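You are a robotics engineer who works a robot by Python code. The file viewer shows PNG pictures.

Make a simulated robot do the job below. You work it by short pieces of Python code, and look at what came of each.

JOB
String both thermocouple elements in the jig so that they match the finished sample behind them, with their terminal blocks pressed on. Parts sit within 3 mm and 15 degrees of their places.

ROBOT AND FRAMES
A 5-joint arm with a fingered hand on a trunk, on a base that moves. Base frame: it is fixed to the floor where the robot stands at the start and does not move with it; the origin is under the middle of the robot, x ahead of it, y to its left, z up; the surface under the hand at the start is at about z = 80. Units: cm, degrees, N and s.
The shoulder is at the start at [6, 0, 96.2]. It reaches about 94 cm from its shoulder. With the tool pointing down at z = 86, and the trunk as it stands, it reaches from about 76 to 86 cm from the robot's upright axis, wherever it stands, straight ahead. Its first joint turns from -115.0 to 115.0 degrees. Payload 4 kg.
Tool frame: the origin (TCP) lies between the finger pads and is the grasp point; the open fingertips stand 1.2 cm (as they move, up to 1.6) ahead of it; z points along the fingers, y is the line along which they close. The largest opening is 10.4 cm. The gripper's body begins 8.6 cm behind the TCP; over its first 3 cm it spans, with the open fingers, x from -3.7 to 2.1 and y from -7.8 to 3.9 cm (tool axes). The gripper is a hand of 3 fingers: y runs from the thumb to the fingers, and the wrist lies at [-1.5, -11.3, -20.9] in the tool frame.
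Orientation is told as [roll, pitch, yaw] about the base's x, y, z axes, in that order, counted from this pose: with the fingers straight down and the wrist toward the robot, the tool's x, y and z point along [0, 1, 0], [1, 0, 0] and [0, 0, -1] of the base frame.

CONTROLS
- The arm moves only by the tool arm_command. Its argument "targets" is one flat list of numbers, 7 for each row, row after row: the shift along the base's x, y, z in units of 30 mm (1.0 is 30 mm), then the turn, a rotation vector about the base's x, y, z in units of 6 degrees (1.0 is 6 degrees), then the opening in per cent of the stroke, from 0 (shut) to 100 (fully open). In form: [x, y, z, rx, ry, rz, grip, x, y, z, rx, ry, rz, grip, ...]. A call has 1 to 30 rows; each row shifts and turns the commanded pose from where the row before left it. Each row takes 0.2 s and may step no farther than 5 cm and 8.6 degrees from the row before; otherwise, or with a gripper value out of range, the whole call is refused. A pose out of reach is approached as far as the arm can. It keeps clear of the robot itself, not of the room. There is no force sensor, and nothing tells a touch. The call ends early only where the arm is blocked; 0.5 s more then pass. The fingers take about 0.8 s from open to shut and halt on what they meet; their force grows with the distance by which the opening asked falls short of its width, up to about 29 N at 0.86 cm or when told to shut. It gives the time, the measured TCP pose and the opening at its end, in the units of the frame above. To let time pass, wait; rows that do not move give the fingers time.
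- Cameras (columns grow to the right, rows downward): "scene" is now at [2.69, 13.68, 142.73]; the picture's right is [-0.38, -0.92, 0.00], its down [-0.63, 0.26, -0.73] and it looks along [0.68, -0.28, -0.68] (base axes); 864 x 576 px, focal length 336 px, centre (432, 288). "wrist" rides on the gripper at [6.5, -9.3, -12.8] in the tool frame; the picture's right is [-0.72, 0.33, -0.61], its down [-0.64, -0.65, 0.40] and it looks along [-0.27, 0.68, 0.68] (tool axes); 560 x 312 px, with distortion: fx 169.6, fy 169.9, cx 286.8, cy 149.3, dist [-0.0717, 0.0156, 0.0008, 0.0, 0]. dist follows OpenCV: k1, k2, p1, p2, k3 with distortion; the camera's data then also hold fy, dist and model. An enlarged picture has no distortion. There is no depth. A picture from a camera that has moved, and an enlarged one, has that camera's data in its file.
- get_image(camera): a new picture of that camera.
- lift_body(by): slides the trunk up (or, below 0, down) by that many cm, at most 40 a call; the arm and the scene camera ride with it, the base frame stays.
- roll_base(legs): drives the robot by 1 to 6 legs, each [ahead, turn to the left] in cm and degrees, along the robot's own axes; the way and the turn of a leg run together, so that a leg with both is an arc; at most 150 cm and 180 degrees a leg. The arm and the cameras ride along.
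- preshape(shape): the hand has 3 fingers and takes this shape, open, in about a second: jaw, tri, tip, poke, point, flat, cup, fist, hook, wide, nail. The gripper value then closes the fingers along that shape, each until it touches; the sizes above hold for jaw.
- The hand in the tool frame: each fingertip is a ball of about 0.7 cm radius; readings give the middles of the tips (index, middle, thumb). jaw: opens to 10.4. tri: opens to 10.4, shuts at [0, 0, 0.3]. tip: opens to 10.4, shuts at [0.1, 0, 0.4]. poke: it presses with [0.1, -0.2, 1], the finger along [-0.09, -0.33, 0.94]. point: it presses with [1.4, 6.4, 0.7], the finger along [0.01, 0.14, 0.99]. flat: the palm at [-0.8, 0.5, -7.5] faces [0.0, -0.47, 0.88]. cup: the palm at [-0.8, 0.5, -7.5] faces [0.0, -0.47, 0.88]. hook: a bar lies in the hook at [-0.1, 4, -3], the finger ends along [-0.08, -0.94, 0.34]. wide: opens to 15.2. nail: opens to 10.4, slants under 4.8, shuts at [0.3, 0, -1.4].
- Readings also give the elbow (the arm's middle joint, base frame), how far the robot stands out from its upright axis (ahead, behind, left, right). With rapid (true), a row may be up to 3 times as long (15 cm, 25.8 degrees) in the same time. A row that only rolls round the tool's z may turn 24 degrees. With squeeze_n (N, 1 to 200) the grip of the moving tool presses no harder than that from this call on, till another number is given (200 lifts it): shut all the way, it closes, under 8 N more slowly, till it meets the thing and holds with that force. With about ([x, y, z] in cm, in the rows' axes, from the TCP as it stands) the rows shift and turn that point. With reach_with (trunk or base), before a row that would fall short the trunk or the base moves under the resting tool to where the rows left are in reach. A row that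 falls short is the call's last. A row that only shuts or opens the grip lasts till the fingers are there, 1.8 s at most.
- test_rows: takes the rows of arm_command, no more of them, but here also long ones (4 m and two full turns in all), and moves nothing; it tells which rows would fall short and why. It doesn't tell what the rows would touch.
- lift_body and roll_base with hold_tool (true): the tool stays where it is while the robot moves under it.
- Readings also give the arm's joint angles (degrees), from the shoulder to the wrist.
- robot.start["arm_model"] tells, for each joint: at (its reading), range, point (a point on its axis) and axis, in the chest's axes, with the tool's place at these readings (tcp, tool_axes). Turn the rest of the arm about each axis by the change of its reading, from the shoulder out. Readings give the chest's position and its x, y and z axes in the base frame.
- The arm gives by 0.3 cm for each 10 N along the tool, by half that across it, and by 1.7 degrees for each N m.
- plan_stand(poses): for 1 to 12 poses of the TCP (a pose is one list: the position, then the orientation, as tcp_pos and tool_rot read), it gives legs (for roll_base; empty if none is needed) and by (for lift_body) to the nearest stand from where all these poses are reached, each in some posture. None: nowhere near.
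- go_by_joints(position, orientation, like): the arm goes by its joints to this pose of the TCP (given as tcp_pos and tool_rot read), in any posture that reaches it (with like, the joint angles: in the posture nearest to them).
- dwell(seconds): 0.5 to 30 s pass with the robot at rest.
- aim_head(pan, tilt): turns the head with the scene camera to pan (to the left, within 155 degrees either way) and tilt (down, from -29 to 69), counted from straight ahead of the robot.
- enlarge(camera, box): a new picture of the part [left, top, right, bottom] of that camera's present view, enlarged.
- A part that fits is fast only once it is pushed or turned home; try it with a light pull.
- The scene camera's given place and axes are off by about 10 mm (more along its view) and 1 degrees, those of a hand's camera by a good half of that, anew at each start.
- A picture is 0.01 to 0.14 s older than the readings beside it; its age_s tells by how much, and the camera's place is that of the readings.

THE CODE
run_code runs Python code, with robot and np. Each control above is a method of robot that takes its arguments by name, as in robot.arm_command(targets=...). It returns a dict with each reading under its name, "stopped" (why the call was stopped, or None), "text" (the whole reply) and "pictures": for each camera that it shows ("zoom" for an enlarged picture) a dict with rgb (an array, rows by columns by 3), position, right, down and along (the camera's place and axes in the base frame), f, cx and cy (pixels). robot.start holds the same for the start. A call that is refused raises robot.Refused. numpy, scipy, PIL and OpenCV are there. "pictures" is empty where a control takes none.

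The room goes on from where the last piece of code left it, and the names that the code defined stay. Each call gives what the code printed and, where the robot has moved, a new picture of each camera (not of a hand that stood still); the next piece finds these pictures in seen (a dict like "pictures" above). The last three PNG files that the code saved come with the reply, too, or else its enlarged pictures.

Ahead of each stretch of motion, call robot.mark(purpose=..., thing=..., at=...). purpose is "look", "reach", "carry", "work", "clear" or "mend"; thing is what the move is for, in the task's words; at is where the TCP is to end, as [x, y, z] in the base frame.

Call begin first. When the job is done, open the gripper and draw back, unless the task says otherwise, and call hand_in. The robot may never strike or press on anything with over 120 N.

Request:
begin()

```text
The code runs in /workdir/runs/start0.
clock: 0.0
tcp_pos: [68.36, 2.84, 120.34]
tool_rot: [0.5, 0.1, 0.4]
finger_gap: 10.33
shape: jaw
fingertips: [[0.58, 5.81, 0.26], [-1.09, 5.91, 0.47], [0.0, -5.93, 0.22]]
joint angles: [-1.1, 28.9, 0.0, 38.5, 0.0, 75.6, 0.9]
elbow: [25.76, 0.37, 123.7]
trunk travel left (down, up): [-47.5, 51.5]
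robot x, y, heading: [-0.05, 0.05, 0.2]
stands out: [75.9, 28.6, 32.6, 32.6]
chest position: [-0.02, 0.07, 96.11]
chest axes: [[1.0, 0.0, 0.0], [0.0, 1.0, -0.0001], [0.0, 0.0001, 1.0]]
head pan, tilt: [-22.6, 42.8]
at 0 s; pictures: scene, wrist
```

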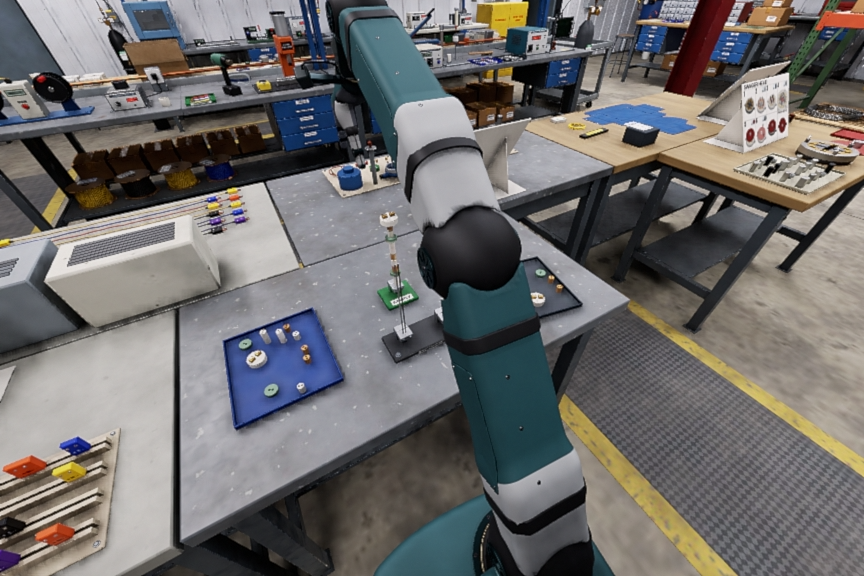

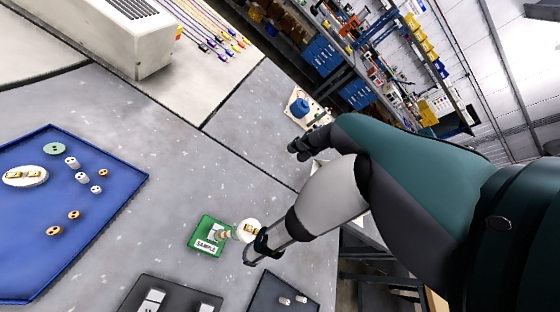

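```python
import json
from PIL import Image
s=robot.start
print({k:v for k,v in s.items() if k not in('pictures','text')})
for k,p in s['pictures'].items(): print(k,{a:b for a,b in p.items() if a!='rgb'})
a=robot.enlarge(camera='scene',box=[340,195,470,375])
b=robot.enlarge(camera='scene',box=[215,300,355,435])
c=robot.enlarge(camera='scene',box=[490,240,600,330])
for r in (a,b,c):
    p=r['pictures']['zoom'];print(p['rgb'].shape,{a:b for a,b in p.items() if a!='rgb'})
```

```text
{'stopped': None, 'clock': 0.0, 'tcp_pos': [68.36, 2.84, 120.34], 'tool_rot': [0.5, 0.1, 0.4], 'finger_gap': 10.33, 'shape': 'jaw', 'fingertips': [[0.58, 5.81, 0.26], [-1.09, 5.91, 0.47], [0.0, -5.93, 0.22]], 'joint angles': [-1.1, 28.9, 0.0, 38.5, 0.0, 75.6, 0.9], 'elbow': [25.76, 0.37, 123.7], 'trunk travel left (down, up)': [-47.5, 51.5], 'robot x, y, heading': [-0.05, 0.05, 0.2], 'stands out': [75.9, 28.6, 32.6, 32.6], 'chest position': [-0.02, 0.07, 96.11], 'chest axes': [[1.0, 0.0, 0.0], [0.0, 1.0, -0.0001], [0.0, 0.0001, 1.0]], 'head pan, tilt': [-22.6, 42.8], 'arm_model': {'at': [-1.1, 28.89, 0.0, 38.5, 0.0, 75.61, 0.89], 'range': [[-112.0, 112.0], [-18.0, 155.0], [0.0, 0.0], [2.0, 147.0], [0.0, 0.0], [-115.0, 115.0], [-172.0, 172.0]], 'point': [[6.0, -0.01, -9.99], [6.0, -0.01, 0.01], [10.91, 0.09, 8.92], [25.66, 0.37, 27.92], [34.7, 0.54, 35.73], [56.96, 0.96, 45.0], [61.17, 1.05, 39.41]], 'axis': [[0.0, 0.0001, -1.0], [-0.0191, 0.9998, 0.0001], [0.0, 0.0, 0.0], [-0.0191, 0.9998, 0.0001], [0.0, 0.0, 0.0], [-0.0191, 0.9998, 0.0001], [0.6017, 0.0116, -0.7987]], 'slides': [False, False, False, False, False, False, False], 'tcp': [68.29, 2.75, 24.09], 'tool_axes': [[-0.0067, 0.9999, 0.0094], [1.0, 0.0067, -0.0001], [-0.0002, 0.0094, -1.0]]}}
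scene {'position': array([  2.69,  13.68, 142.73]), 'right': array([-3.846e-01, -9.231e-01,  1.000e-04]), 'down': array([-0.6276,  0.2614, -0.7334]), 'along': array([ 0.6769, -0.2821, -0.6798]), 'f': 335.8, 'cx': 432.0, 'cy': 288.0, 'age_s': 0.034}
wrist {'position': array([ 59.12,   9.24, 133.08]), 'right': array([ 0.3314, -0.7238,  0.6053]), 'down': array([-0.6482, -0.6408, -0.4114]), 'along': array([ 0.6856, -0.2561, -0.6814]), 'f': 169.6, 'cx': 286.8, 'cy': 149.3, 'fy': 169.9, 'dist': array([-0.0717,  0.0156,  0.0008,  0.    ,  0.    ]), 'model': 'radial', 'age_s': 0.042}
(576, 864, 3) {'position': array([  2.69,  13.68, 142.73]), 'right': array([-3.846e-01, -9.231e-01,  1.000e-04]), 'down': array([-0.6276,  0.2614, -0.7334]), 'along': array([ 0.6769, -0.2821, -0.6798]), 'f': 1074.7, 'cx': 518.4, 'cy': 297.6, 'age_s': 0.034}
(576, 864, 3) {'position': array([  2.69,  13.68, 142.73]), 'right': array([-3.846e-01, -9.231e-01,  1.000e-04]), 'down': array([-0.6276,  0.2614, -0.7334]), 'along': array([ 0.6769, -0.2821, -0.6798]), 'f': 1433.0, 'cx': 1059.2, 'cy': -51.2, 'age_s': 0.034}
(576, 864, 3) {'position': array([  2.69,  13.68, 142.73]), 'right': array([-3.846e-01, -9.231e-01,  1.000e-04]), 'down': array([-0.6276,  0.2614, -0.7334]), 'along': array([ 0.6769, -0.2821, -0.6798]), 'f': 2149.4, 'cx': -291.2, 'cy': 307.2, 'age_s': 0.034}
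at 0 s; pictures: 002_zoom.png, 003_zoom.png, 004_zoom.png
```

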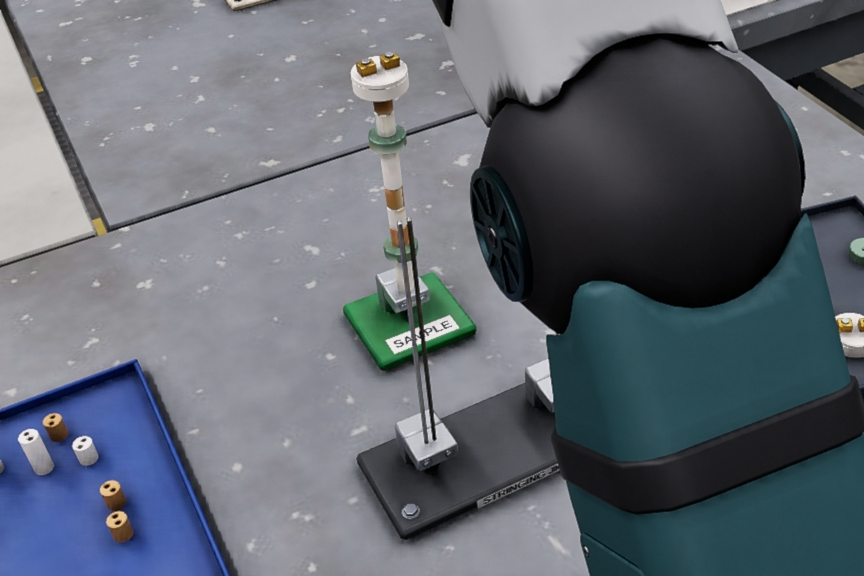

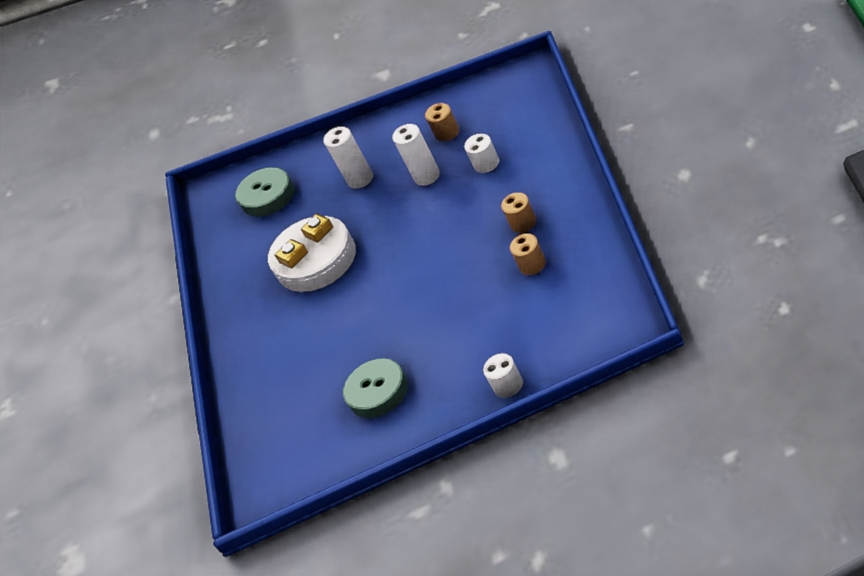

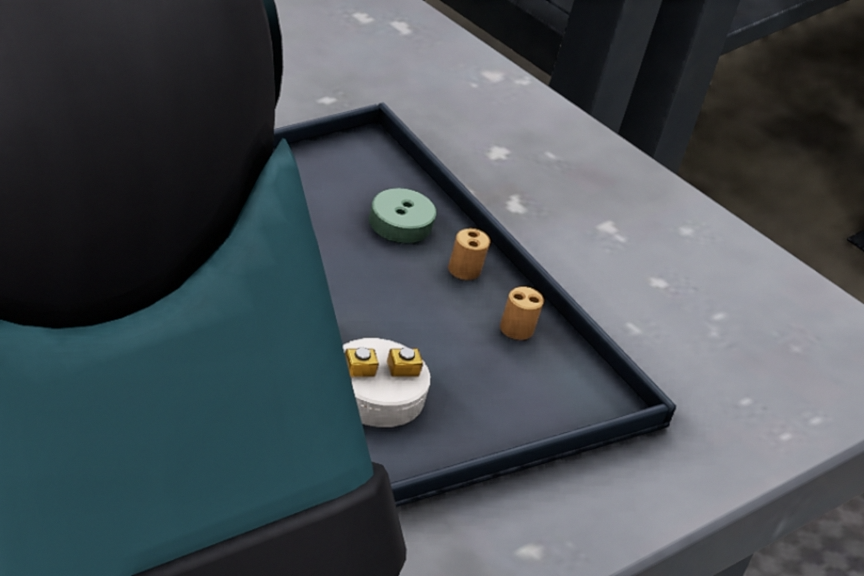

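```python
import cv2
def zoom(cam,cx,cy,k=6):
    W,H=(864,576) if cam=='scene' else (560,312)
    w,h=W/k,H/k
    l=min(max(cx-w/2,0),W-w); t=min(max(cy-h/2,0),H-h)
    return robot.enlarge(camera=cam,box=[l,t,l+w,t+h])['pictures']['zoom']
def save(name,im): Image.fromarray(np.asarray(im).astype(np.uint8)).save(name)
def crop(p,x0,y0,x1,y1,k=3):
    return cv2.resize(p['rgb'][y0:y1,x0:x1],None,fx=k,fy=k,interpolation=cv2.INTER_CUBIC)
z1=zoom('scene',395,255); z2=zoom('scene',400,305); z3=zoom('scene',283,360)
save('a.png',crop(z1,300,0,560,576,2)); save('b.png',crop(z2,300,0,560,576,2)); save('c.png',crop(z3,100,0,700,576,2))
for p in (z1,z2,z3): print({a:b for a,b in p.items() if a in('f','cx','cy')})
S0=dict(z1=z1,z2=z2,z3=z3,a=a,b=b,c=c)
```

```text
{'f': 2015.1, 'cx': 654.0, 'cy': 486.0}
{'f': 2015.1, 'cx': 624.0, 'cy': 186.0}
{'f': 2015.1, 'cx': 1326.0, 'cy': -144.0}
at 0 s; pictures: a.png, b.png, c.png
```

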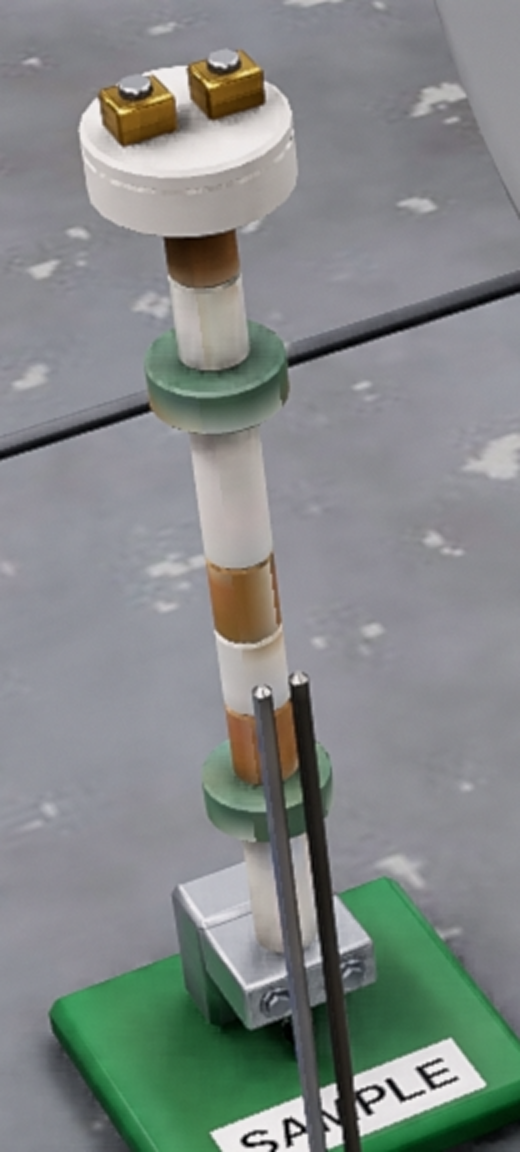

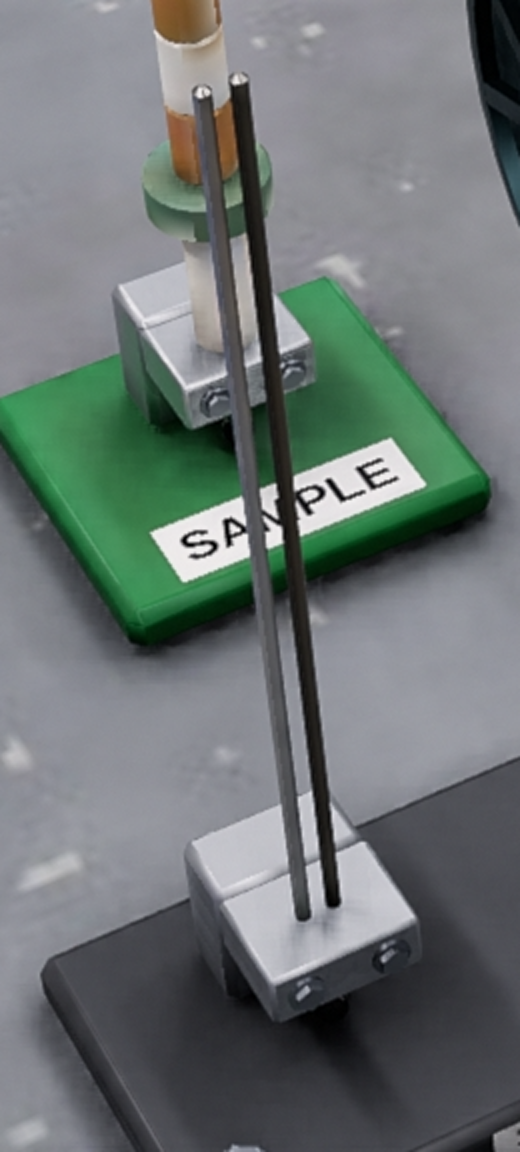

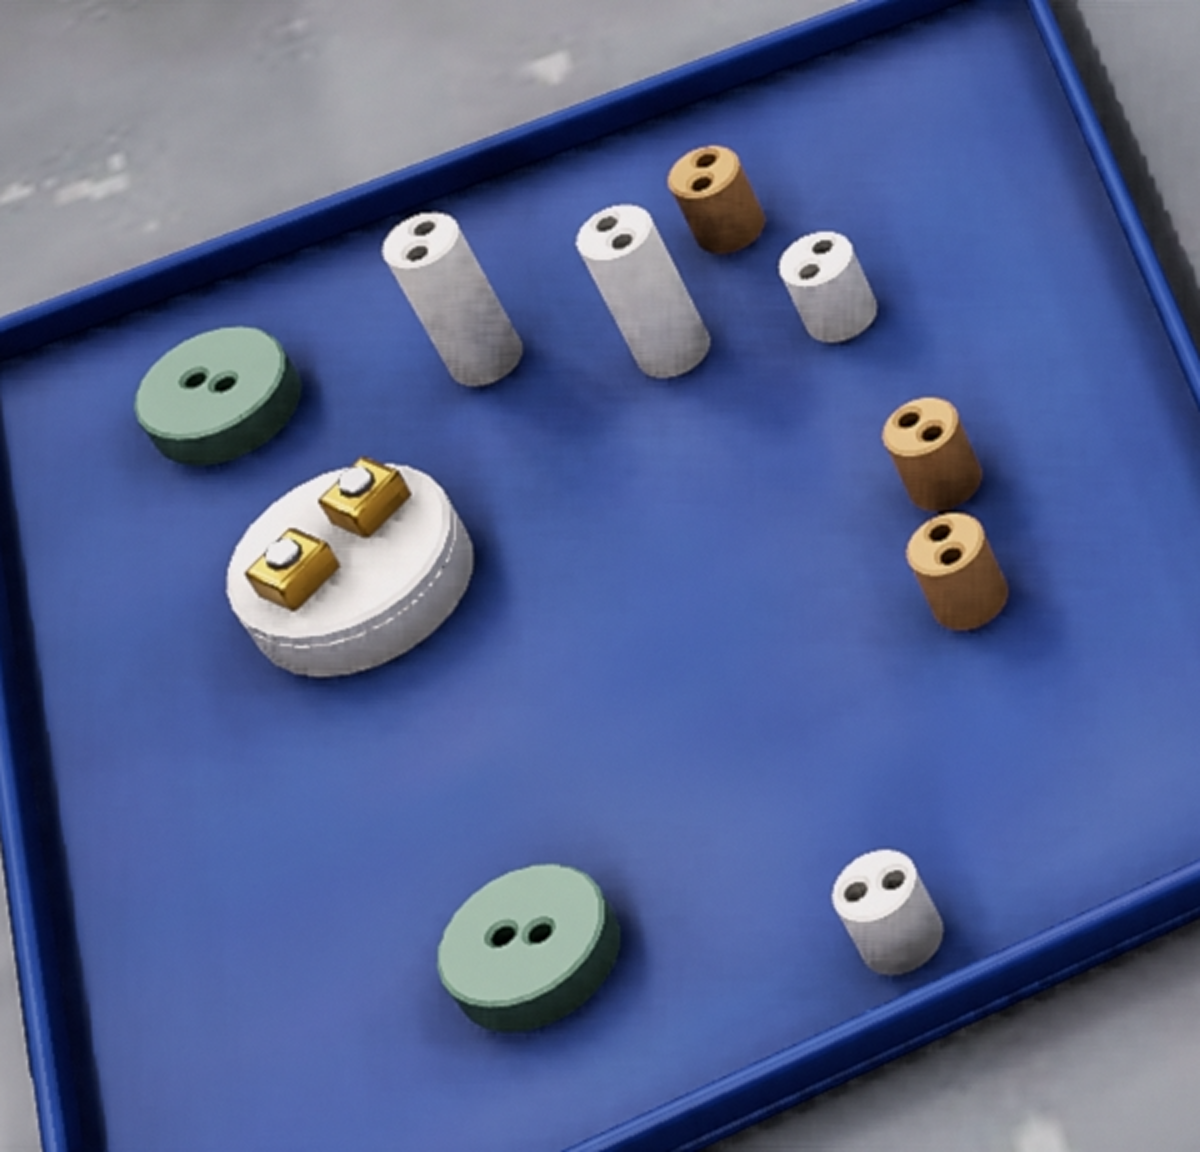

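```python
w1=zoom('wrist',230,235,4); w2=zoom('wrist',70,185,3); w3=zoom('wrist',220,280,2.5)
S0.update(w1=w1,w2=w2,w3=w3)
def ray(p,u,v):
    f=p['f']; fy=p.get('fy',f)
    x=(u-p['cx'])/f; y=(v-p['cy'])/fy
    if p.get('dist') is not None and np.any(p['dist']):
        K=np.array([[f,0,p['cx']],[0,fy,p['cy']],[0,0,1]])
        x,y=cv2.undistortPoints(np.array([[[u,v]]],float),K,np.array(p['dist']))[0,0]
    d=np.array(p['along'])+x*np.array(p['right'])+y*np.array(p['down'])
    return np.array(p['position']),d/np.linalg.norm(d)
def onz(p,u,v,z):
    o,d=ray(p,u,v); return o+d*(z-o[2])/d[2]
def proj(p,X):
    d=np.array(X)-p['position']; z=d@p['along']
    return np.array([p['cx']+p['f']*(d@p['right'])/z,p['cy']+p.get('fy',p['f'])*(d@p['down'])/z])
np.set_printoptions(precision=3,suppress=True,linewidth=160)
for n,(u,v) in dict(g1=(210,382),L1=(420,240),L2=(614,232),b1=(703,172),s1=(815,260),b2=(920,426),b3=(944,543),s2=(874,886),g2=(521,935),T=(340,550)).items():
    print(n,onz(z3,100+u/2,v/2,83.4 if n[0]=='L' else 82 if n[0] in 'bs' else 81.3))
print('wire base',onz(z2,300+303/2,915/2,84),onz(z2,300+333/2,903/2,84))
print('sample base',onz(z2,300+222/2,335/2,84))
for u,v in [(630,300),(182,545),(180,310),(520,220)]: print(onz(s['pictures']['scene'],u,v,80))
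print({a:b for a,b in w1.items() if a!='rgb'})
```

```text
g1 [62.951 34.74  81.3  ]
L1 [62.988 30.316 83.4  ]
L2 [61.779 26.903 83.4  ]
b1 [64.106 25.478 82.   ]
s1 [60.944 23.682 82.   ]
b2 [56.081 22.313 82.   ]
b3 [53.214 22.244 82.   ]
s2 [46.508 24.248 82.   ]
g2 [48.349 29.984 81.3  ]
T [57.891 32.573 81.3  ]
wire base [49.853  1.019 84.   ] [49.91   0.404 84.   ]
sample base [65.804 -2.63  84.   ]
[ 40.695 -58.922  80.   ]
[27.097 44.267 80.   ]
[82.352 50.543 80.   ]
[ 85.723 -54.444  80.   ]
{'position': array([ 59.12,   9.24, 133.08]), 'right': array([ 0.331, -0.724,  0.605]), 'down': array([-0.648, -0.641, -0.411]), 'along': array([ 0.686, -0.256, -0.681]), 'f': 615.3, 'cx': 501.0, 'cy': -170.2, 'age_s': 0.042}
at 0 s; pictures: 008_zoom.png, 009_zoom.png, 010_zoom.png
```

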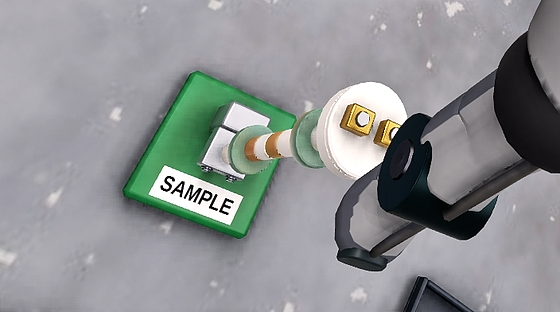

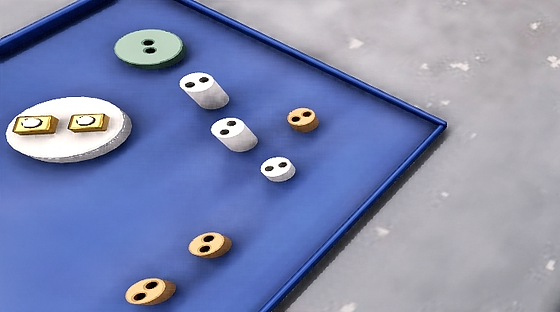

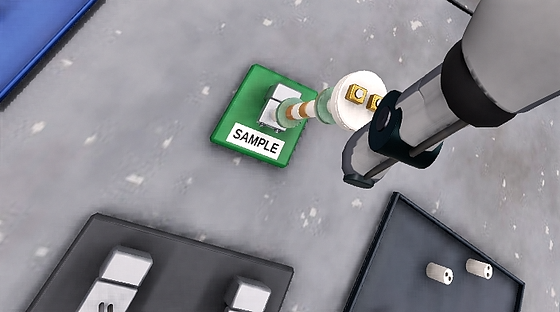

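```python
from scipy.spatial.transform import Rotation as Rot
AM=s['arm_model']
def fk(q):
    R=np.eye(3); t=np.zeros(3); pts=[]
    for i in range(7):
        p=np.array(AM['point'][i]); pts.append(R@p+t)
        ax=np.array(AM['axis'][i])
        if not ax.any(): continue
        Ri=Rot.from_rotvec(ax/np.linalg.norm(ax)*np.radians(q[i]-AM['at'][i])).as_matrix()
        t=t+R@(p-Ri@p); R=R@Ri
    return R@np.array(AM['tcp'])+t, R@np.array(AM['tool_axes']).T, pts
p,R,pts=fk([0,28.89,0,38.5,0,75.61,0]); print(p,R,pts)
def tr(d,rv=(0,0,0)):
    r=robot.test_rows(targets=[*(np.array(d)/3),*(np.array(rv)/6),100]); return r['text']
cur=np.array(s['tcp_pos'])
for X in ([50,1.6,104],[50,1.6,82],[40,1.6,82],[62,1.6,82],[75,1.6,82],[84,1.6,82]):
    print(X,tr(np.array(X)-cur,(-.5,0,-.9)))
print(tr([0,0,-5],(0,0,30)))
X=np.array([62,27,86]); print(tr(X-cur,(0,0,24)))
print(tr(X-cur,(0,0,0)))
def ang(p,a,b,z):
    d=onz(p,*a,z)-onz(p,*b,z); return (np.degrees(np.arctan2(d[1],d[0]))%180), np.linalg.norm(d)
H=dict(g1=((194,380),(225,383),81.3),L1=((424,229),(416,253),83.4),L2=((606,223),(622,241),83.4),b1=((706,160),(701,183),82),s1=((822,247),(808,271),82),b2=((908,419),(932,433),82),b3=((939,532),(950,555),82),s2=((855,891),(893,881),82),g2=((502,935),(540,932),81.3),T=((283,551),(355,481),82.5))
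for n,(a_,b_,z) in H.items(): print(n,ang(z3,(100+a_[0]/2,a_[1]/2),(100+b_[0]/2,b_[1]/2),z))
```

```text
[68.313  1.499 24.076] [[ 0.  1. -0.]
 [ 1. -0.  0.]
 [ 0. -0. -1.]] [array([ 6.  , -0.01, -9.99]), array([ 6.  , -0.01,  0.01]), array([10.911, -0.004,  8.92 ]), array([25.664, -0.007, 27.92 ]), array([34.705, -0.011, 35.73 ]), array([56.969, -0.018, 45.   ]), array([61.18 , -0.009, 39.41 ])]
[50, 1.6, 104] every row is in reach
fingertips at the last pose, as now bent (base frame): [[55.7, 2.1, 103.6], [55.8, 0.4, 103.5], [44.0, 1.6, 103.7]]
[50, 1.6, 82] every row is in reach
fingertips at the last pose, as now bent (base frame): [[55.7, 2.1, 81.6], [55.8, 0.4, 81.5], [44.0, 1.6, 81.7]]
[40, 1.6, 82] would fall short: row 1 (row 1: joint 3 at its end (1 is at the shoulder); short by 4.2 cm and 0.0 degrees; the last pose is in reach with the trunk moved by 25.0 cm; with reach_with the robot looks for a place from which the rows are in reach)
fingertips at the last pose, as now bent (base frame): [[45.7, 2.1, 81.6], [45.8, 0.4, 81.5], [34.0, 1.6, 81.7]]
[62, 1.6, 82] every row is in reach
fingertips at the last pose, as now bent (base frame): [[67.7, 2.1, 81.6], [67.8, 0.4, 81.5], [56.0, 1.6, 81.7]]
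[75, 1.6, 82] every row is in reach
fingertips at the last pose, as now bent (base frame): [[80.7, 2.1, 81.6], [80.8, 0.4, 81.5], [69.0, 1.6, 81.7]]
[84, 1.6, 82] every row is in reach
fingertips at the last pose, as now bent (base frame): [[89.7, 2.1, 81.6], [89.8, 0.4, 81.5], [78.0, 1.6, 81.7]]
would fall short: row 1 (row 1: the arm is stretched; short by 4.4 cm and 27.0 degrees; no clear posture reaches the last pose from here; with reach_with the robot looks for a place from which the rows are in reach)
fingertips at the last pose, as now bent (base frame): [[73.0, 6.2, 115.0], [73.9, 4.8, 114.9], [63.2, -0.2, 115.1]]
every row is in reach
fingertips at the last pose, as now bent (base frame): [[67.0, 29.9, 85.6], [67.8, 28.4, 85.5], [56.6, 24.5, 85.7]]
would fall short: row 1 (row 1: the arm can't take that pose from this posture; short by 35.5 cm and 2.0 degrees; no clear posture reaches the last pose from here; with reach_with the robot looks for a place from which the rows are in reach)
fingertips at the last pose, as now bent (base frame): [[67.7, 27.6, 85.6], [67.8, 25.9, 85.5], [56.0, 26.9, 85.7]]
g1 (np.float64(60.82230534427235), np.float64(0.6224770576002215))
L1 (np.float64(163.7200716260824), np.float64(0.5901934674594649))
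L2 (np.float64(23.03005279005374), np.float64(0.6319504283286348))
b1 (np.float64(166.03665935762862), np.float64(0.6014845686876067))
s1 (np.float64(148.47487240154828), np.float64(0.6026782800754918))
b2 (np.float64(36.42373072059253), np.float64(0.6253760327501486))
b3 (np.float64(11.276001532702576), np.float64(0.6044105195443533))
s2 (np.float64(85.22101584498976), np.float64(0.6162889069995213))
g2 (np.float64(72.5443885562947), np.float64(0.6248147670681763))
T (np.float64(132.60712712840802), np.float64(1.6883044436196646))
at 0 s; pictures: scene, wrist
```

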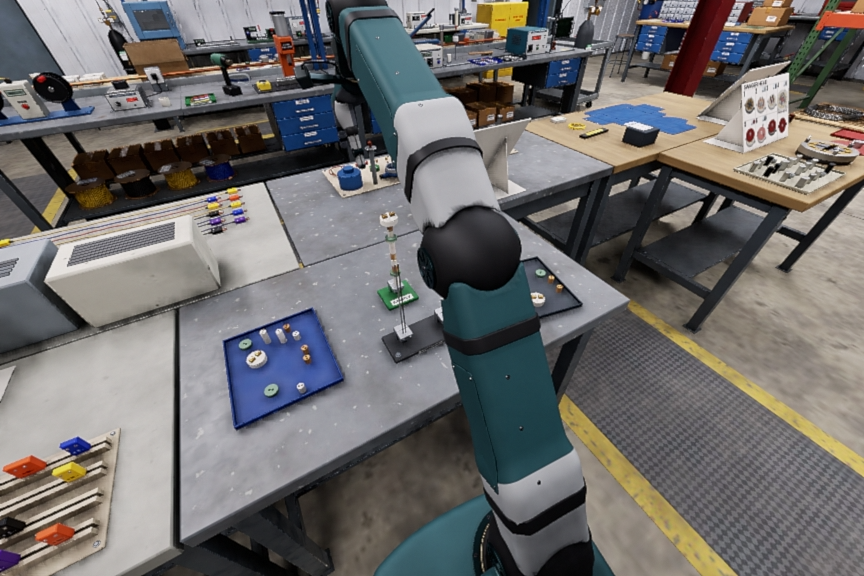

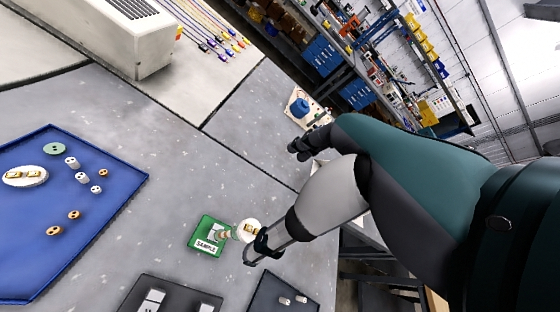

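```python
w4=zoom('wrist',292,295,6); S0['w4']=w4
robot.mark(purpose='look',thing='free floor beside the bench',at=s['tcp_pos'])
r1=robot.aim_head(pan=95,tilt=50)
print(r1['text'])
L_=r1['pictures'].get('scene') or robot.get_image(camera='scene')['pictures']['scene']
r2=robot.aim_head(pan=-105,tilt=50)
R_=r2['pictures'].get('scene') or robot.get_image(camera='scene')['pictures']['scene']
save('a.png',L_['rgb']); save('b.png',w4['rgb'])
for p in (L_,R_): print({a:b for a,b in p.items() if a!='rgb'})
print(r2['text'])
```

```text
clock: 2.4
tcp_pos: [68.36, 2.84, 120.34]
tool_rot: [0.5, 0.1, 0.4]
finger_gap: 10.33
shape: jaw
fingertips: [[0.58, 5.81, 0.26], [-1.09, 5.91, 0.47], [0.0, -5.93, 0.22]]
joint angles: [-1.1, 28.9, 0.0, 38.5, 0.0, 75.6, 0.9]
elbow: [25.76, 0.37, 123.7]
trunk travel left (down, up): [-47.5, 51.5]
robot x, y, heading: [-0.05, 0.05, 0.2]
stands out: [75.9, 28.6, 32.6, 32.6]
chest position: [-0.02, 0.07, 96.11]
chest axes: [[1.0, 0.0, 0.0], [0.0, 1.0, -0.0001], [0.0, 0.0001, 1.0]]
head pan, tilt: [95.0, 50.0]
{'position': array([ -6.76,  25.93, 141.59]), 'right': array([ 0.996,  0.088, -0.   ]), 'down': array([ 0.067, -0.764, -0.642]), 'along': array([-0.057,  0.64 , -0.767]), 'f': 335.8, 'cx': 432.0, 'cy': 288.0, 'age_s': 0.036}
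{'position': array([ -8.24,   8.92, 141.59]), 'right': array([-0.966,  0.259,  0.   ]), 'down': array([ 0.198,  0.74 , -0.643]), 'along': array([-0.166, -0.621, -0.766]), 'f': 335.8, 'cx': 432.0, 'cy': 288.0, 'age_s': 0.031}
clock: 5.7
tcp_pos: [68.36, 2.84, 120.34]
tool_rot: [0.5, 0.1, 0.4]
finger_gap: 10.33
shape: jaw
fingertips: [[0.58, 5.81, 0.26], [-1.09, 5.91, 0.47], [0.0, -5.93, 0.22]]
joint angles: [-1.1, 28.9, 0.0, 38.5, 0.0, 75.6, 0.9]
elbow: [25.76, 0.37, 123.7]
trunk travel left (down, up): [-47.5, 51.5]
robot x, y, heading: [-0.05, 0.05, 0.2]
stands out: [75.9, 28.6, 32.6, 32.6]
chest position: [-0.02, 0.07, 96.11]
chest axes: [[1.0, 0.0, 0.0], [0.0, 1.0, -0.0001], [0.0, 0.0001, 1.0]]
head pan, tilt: [-105.0, 50.0]
at 6 s; pictures: scene, wrist, a.png, b.png
```

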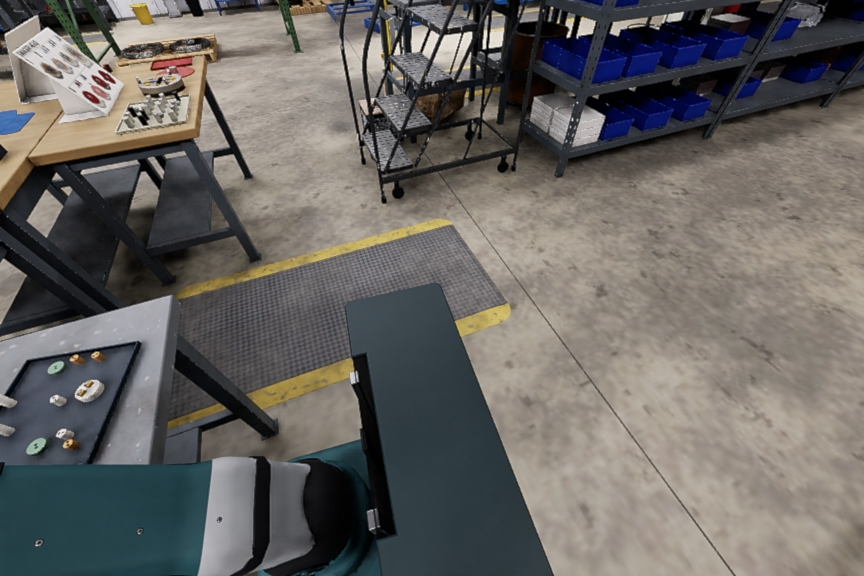

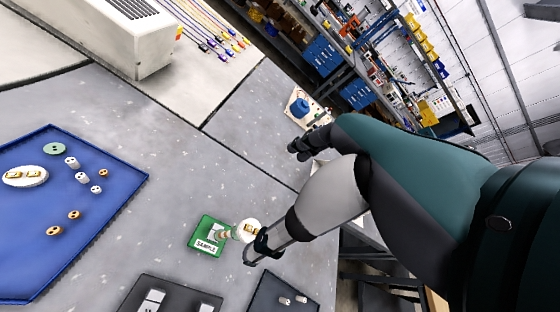

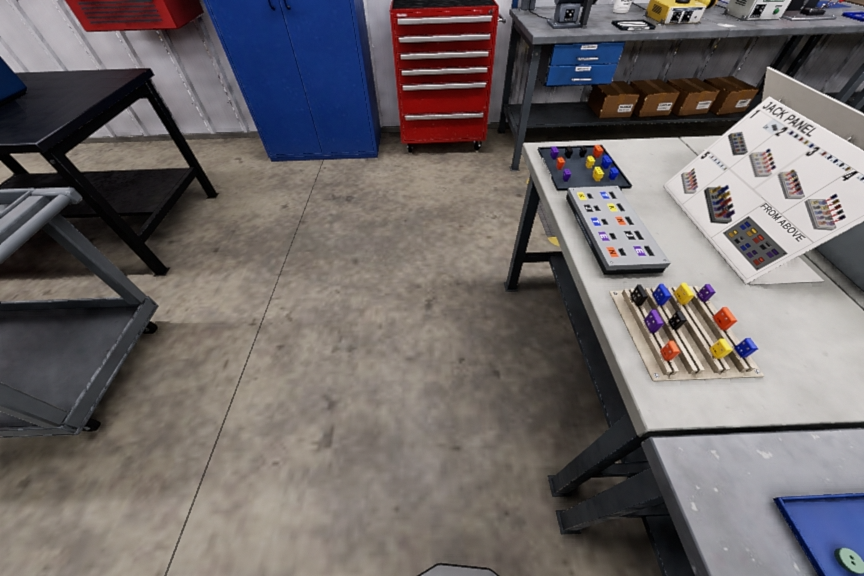

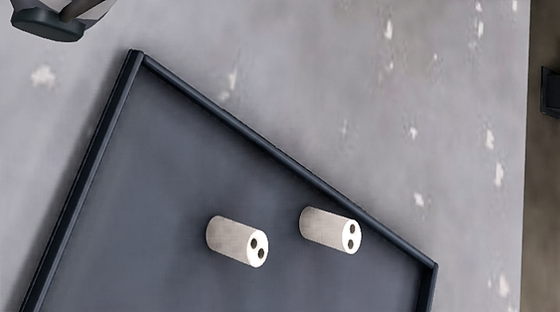

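```python
y1=zoom('scene',72,385); y2=zoom('scene',72,425)
S0.update(y1=y1,y2=y2,L=L_,R=R_)
save('a.png',crop(y1,0,60,700,560,2)); save('b.png',crop(y2,0,100,600,500,2))
for n,(u,v) in dict(matA=(510,318),matB=(447,220),matC=(280,402),leg=(276,434),ladder=(384,203),leg2=(255,260)).items(): print(n,onz(R_,u,v,0))
for n,(u,v) in dict(leg=(552,492),legb=(560,530),leg3=(512,288),cart=(157,330),cart2=(92,428)).items(): print(n,onz(L_,u,v,0))
print('edge',onz(L_,641,436,80),onz(L_,697,575,80),onz(L_,524,144,80),onz(R_,172,296,80),onz(R_,150,460,80))
print('cart',onz(L_,80,192,85))
```

```text
matA [-72.354 -76.086   0.   ]
matB [ -63.802 -160.036    0.   ]
matC [ 40.412 -61.071   0.   ]
leg [ 41.68  -47.839   0.   ]
ladder [ -26.639 -189.324    0.   ]
leg2 [  56.591 -153.772    0.   ]
leg [34.906 51.294  0.   ]
legb [36.054 40.084  0.   ]
leg3 [ 26.634 147.946   0.   ]
cart [-151.188  104.882    0.   ]
cart2 [-148.722   57.738    0.   ]
edge [28.044 46.927 80.   ] [30.094 28.572 80.   ] [ 16.749 150.209  80.   ] [ 37.965 -54.399  80.   ] [ 33.73  -16.886  80.   ]
cart [-115.486  100.282   85.   ]
at 6 s; pictures: a.png, b.png
```

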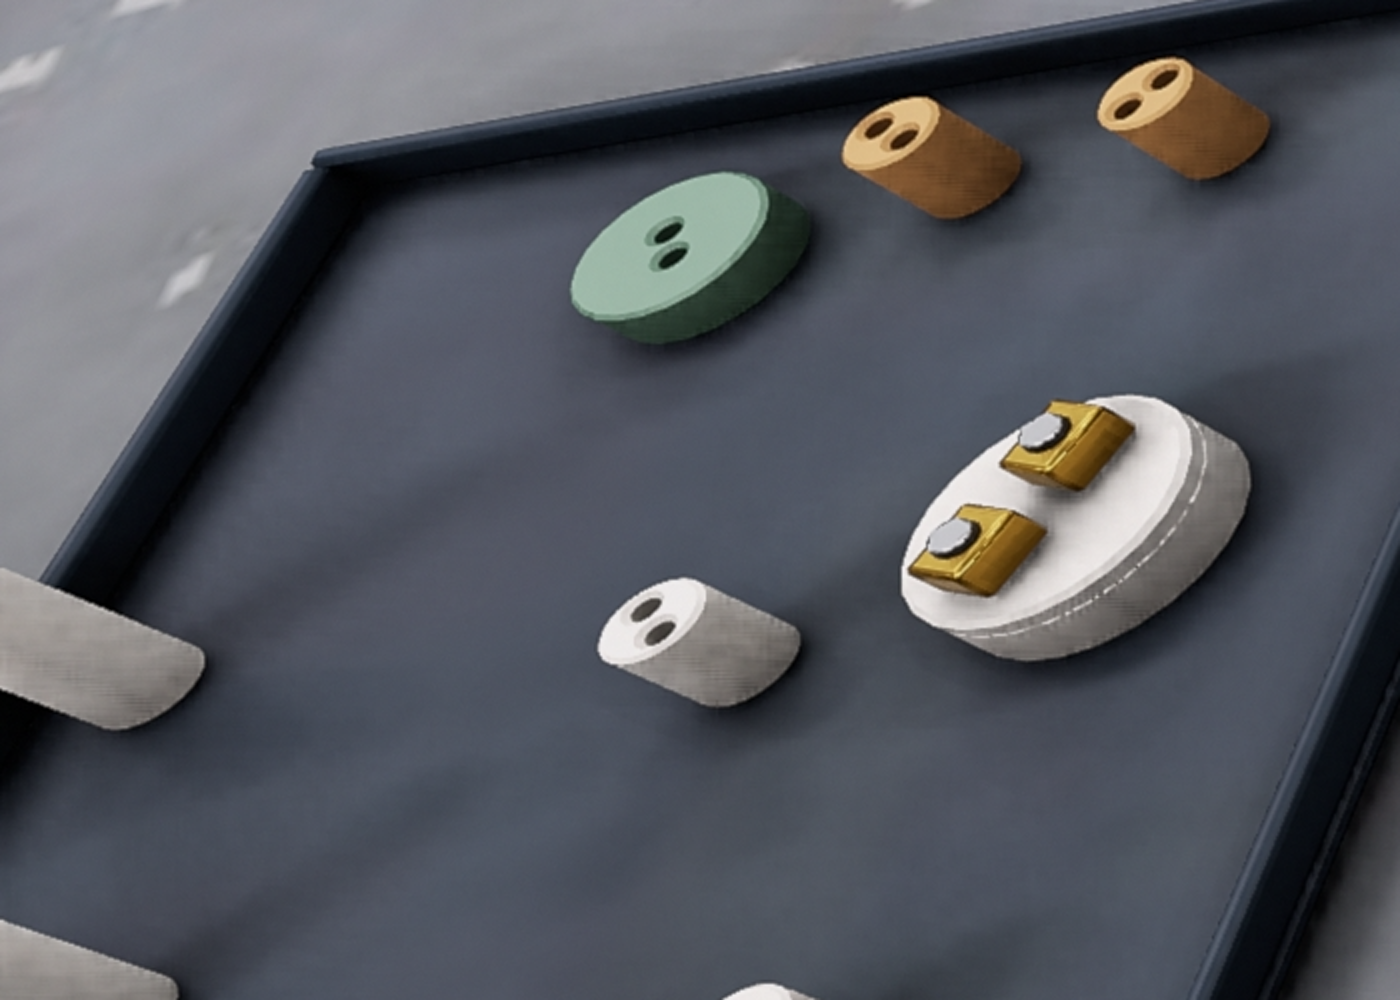

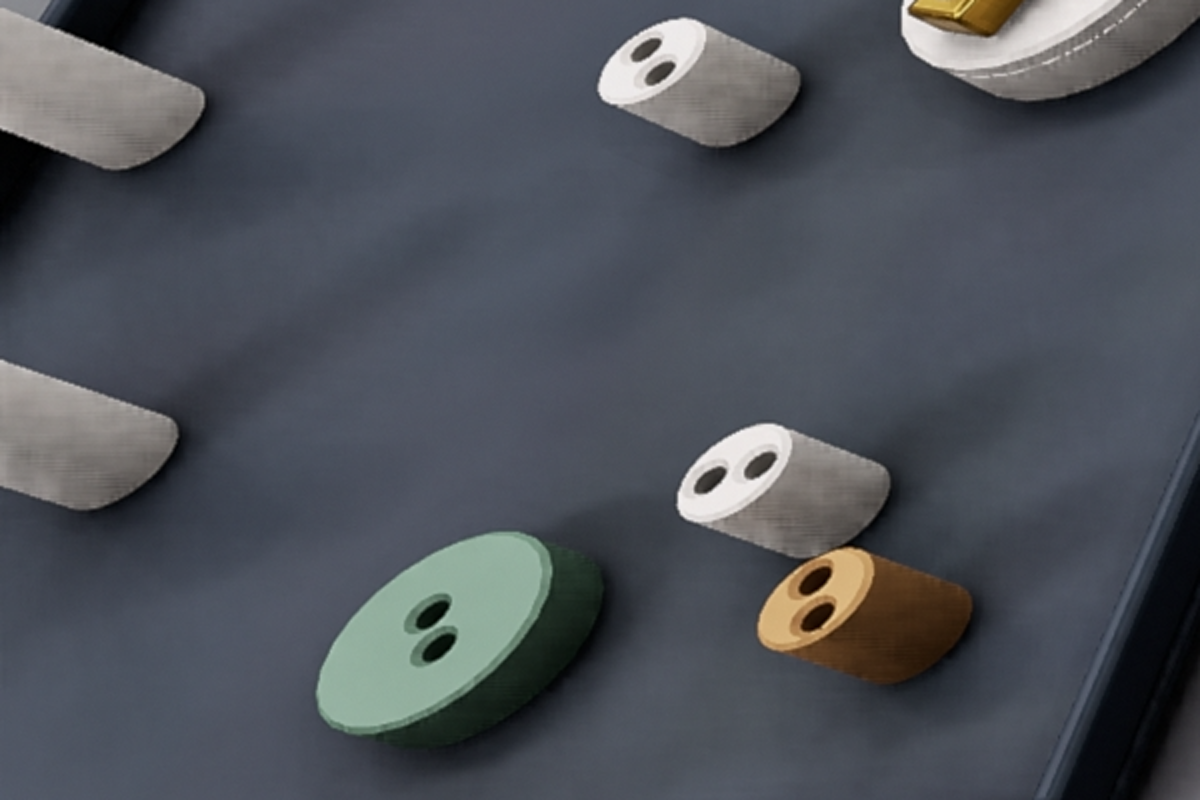

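```python
P0={}
for n,(a_,b_,z) in H.items():
    A=(100+a_[0]/2,a_[1]/2);B=(100+b_[0]/2,b_[1]/2)
    P0[n]=(*((onz(z3,*A,z)+onz(z3,*B,z))/2)[:2],ang(z3,A,B,z)[0])
for n,(p,oy,a_,b_,z) in dict(g3=(y1,60,(667,232),(672,256),81.3),b4=(y1,60,(878,128),(903,139),82),b5=(y1,60,(1127,108),(1164,79),82),s3=(y1,60,(646,609),(660,632),82),T2=(y1,60,(952,536),(1042,431),82.5),
   g4=(y2,100,(432,612),(437,647),81.3),s4=(y2,100,(709,479),(760,464),82),b6=(y2,100,(815,579),(817,617),82)).items():
    A=(a_[0]/2,oy+a_[1]/2);B=(b_[0]/2,oy+b_[1]/2)
    P0[n]=(*((onz(p,*A,z)+onz(p,*B,z))/2)[:2],ang(p,A,B,z)[0]); print(n,ang(p,A,B,z)[1])
for n,(A,B) in dict(L3=((254,243),(261,253)),L4=((352,229),(351,244))).items():
    P0[n]=(*((onz(w4,*A,83.4)+onz(w4,*B,83.4))/2)[:2],ang(w4,A,B,83.4)[0]); print(n,ang(w4,A,B,83.4)[1])
print('L bases',onz(y2,150/2,100+125/2,80.4),onz(y2,122/2,100+465/2,80.4),onz(w4,220,233,80.4),onz(w4,312,222,80.4))
for n,v in P0.items(): print(n,np.array(v))
# heights along the sample axis
def zat(p,u,v,xy):
    o,d=ray(p,u,v); t=((np.array(xy)-o[:2])@d[:2])/(d[:2]@d[:2]); return o+t*d
print('wire tips',zat(z2,300+202/2,93/2,(49.85,1.02)),zat(z2,300+239/2,80/2,(49.91,.4)))
front=np.array([65.8,-2.63])-0.65*np.array([.968,-.25])
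for v in (952,786,712,642,568,368,287): print(v,zat(z1,300+(283-(952-v)*.112)/2,v/2,front))
print('block top',zat(z1,300+185/2,120/2,(65.8,-2.63)))
for nm,w,v in (('bead',68,600),('disc',143,380),('block',216,150)):
    X=zat(z1,420,v/2,(65.8,-2.63)); print(nm,w/2/z1['f']*((X-z1['position'])@z1['along']))
print('wire',21/2/z2['f']*((np.array([49.9,.7,103])-z2['position'])@z2['along']))
print('clamps',onz(w3,125,262,84),onz(w3,250,297,84))
```

```text
g3 0.5763396842472902
b4 0.5834589599276354
b5 0.5990363650095278
s3 0.5881230493968357
T2 1.7032837820210975
g4 0.6197628184038603
s4 0.6129244195249511
b6 0.6214260226126251
L3 0.6385565519599198
L4 0.6184629818511073
L bases [ 60.405 -33.686  80.4  ] [ 58.211 -27.911  80.4  ] [ 62.591 -30.959  80.4  ] [ 64.99  -37.045  80.4  ]
g1 [62.967 34.749 60.822]
L1 [ 62.963  30.317 163.72 ]
L2 [61.779 26.904 23.03 ]
b1 [ 64.116  25.468 166.037]
s1 [ 60.971  23.679 148.475]
b2 [56.081 22.313 36.424]
b3 [53.2   22.238 11.276]
s2 [46.508 24.248 85.221]
g2 [48.378 29.983 72.544]
T [ 57.755  32.528 132.607]
g3 [ 54.974 -39.403 117.336]
b4 [ 51.597 -40.18  144.888]
b5 [ 47.819 -39.929  48.588]
s3 [ 51.775 -31.762 127.807]
T2 [ 47.116 -32.539  66.359]
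g4 [ 51.859 -23.644 117.301]
s4 [ 48.045 -24.599   4.408]
b6 [ 46.233 -22.369 111.96 ]
L3 [ 62.59  -31.233  70.26 ]
L4 [ 64.973 -37.387  13.114]
wire tips [ 49.952   1.411 103.761] [ 50.017   0.791 103.778]
952 [65.174 -2.454 84.096]
786 [65.187 -2.405 88.773]
712 [65.192 -2.384 90.748]
642 [65.197 -2.365 92.56 ]
568 [65.202 -2.346 94.417]
368 [65.215 -2.296 99.156]
287 [ 65.219  -2.277 100.968]
block top [ 65.88   -2.316 104.149]
bead 1.3669397258756009
disc 2.749039679409034
block 3.970766337850378
wire 0.32632568631829684
clamps [53.428  1.895 84.   ] [54.492 -9.271 84.   ]
at 6 s; pictures: none, as the robot has not moved
```

```python
f1=zoom('wrist',310,148,6); f2=zoom('wrist',275,235,4)
save('a.png',crop(f1,0,0,560,312,2)); save('b.png',crop(f2,0,0,560,312,2))
import inspect
print([m for m in dir(robot) if not m.startswith('_')])
print(robot.plan_stand(poses=[[62.9,30.3,83,0,0,50],[49.9,.7,106,0,0,-18]])['text'])
```

```text
['Refused', 'start']
legs: None
by: None
at 6 s; pictures: scene, wrist, a.png, b.png
```

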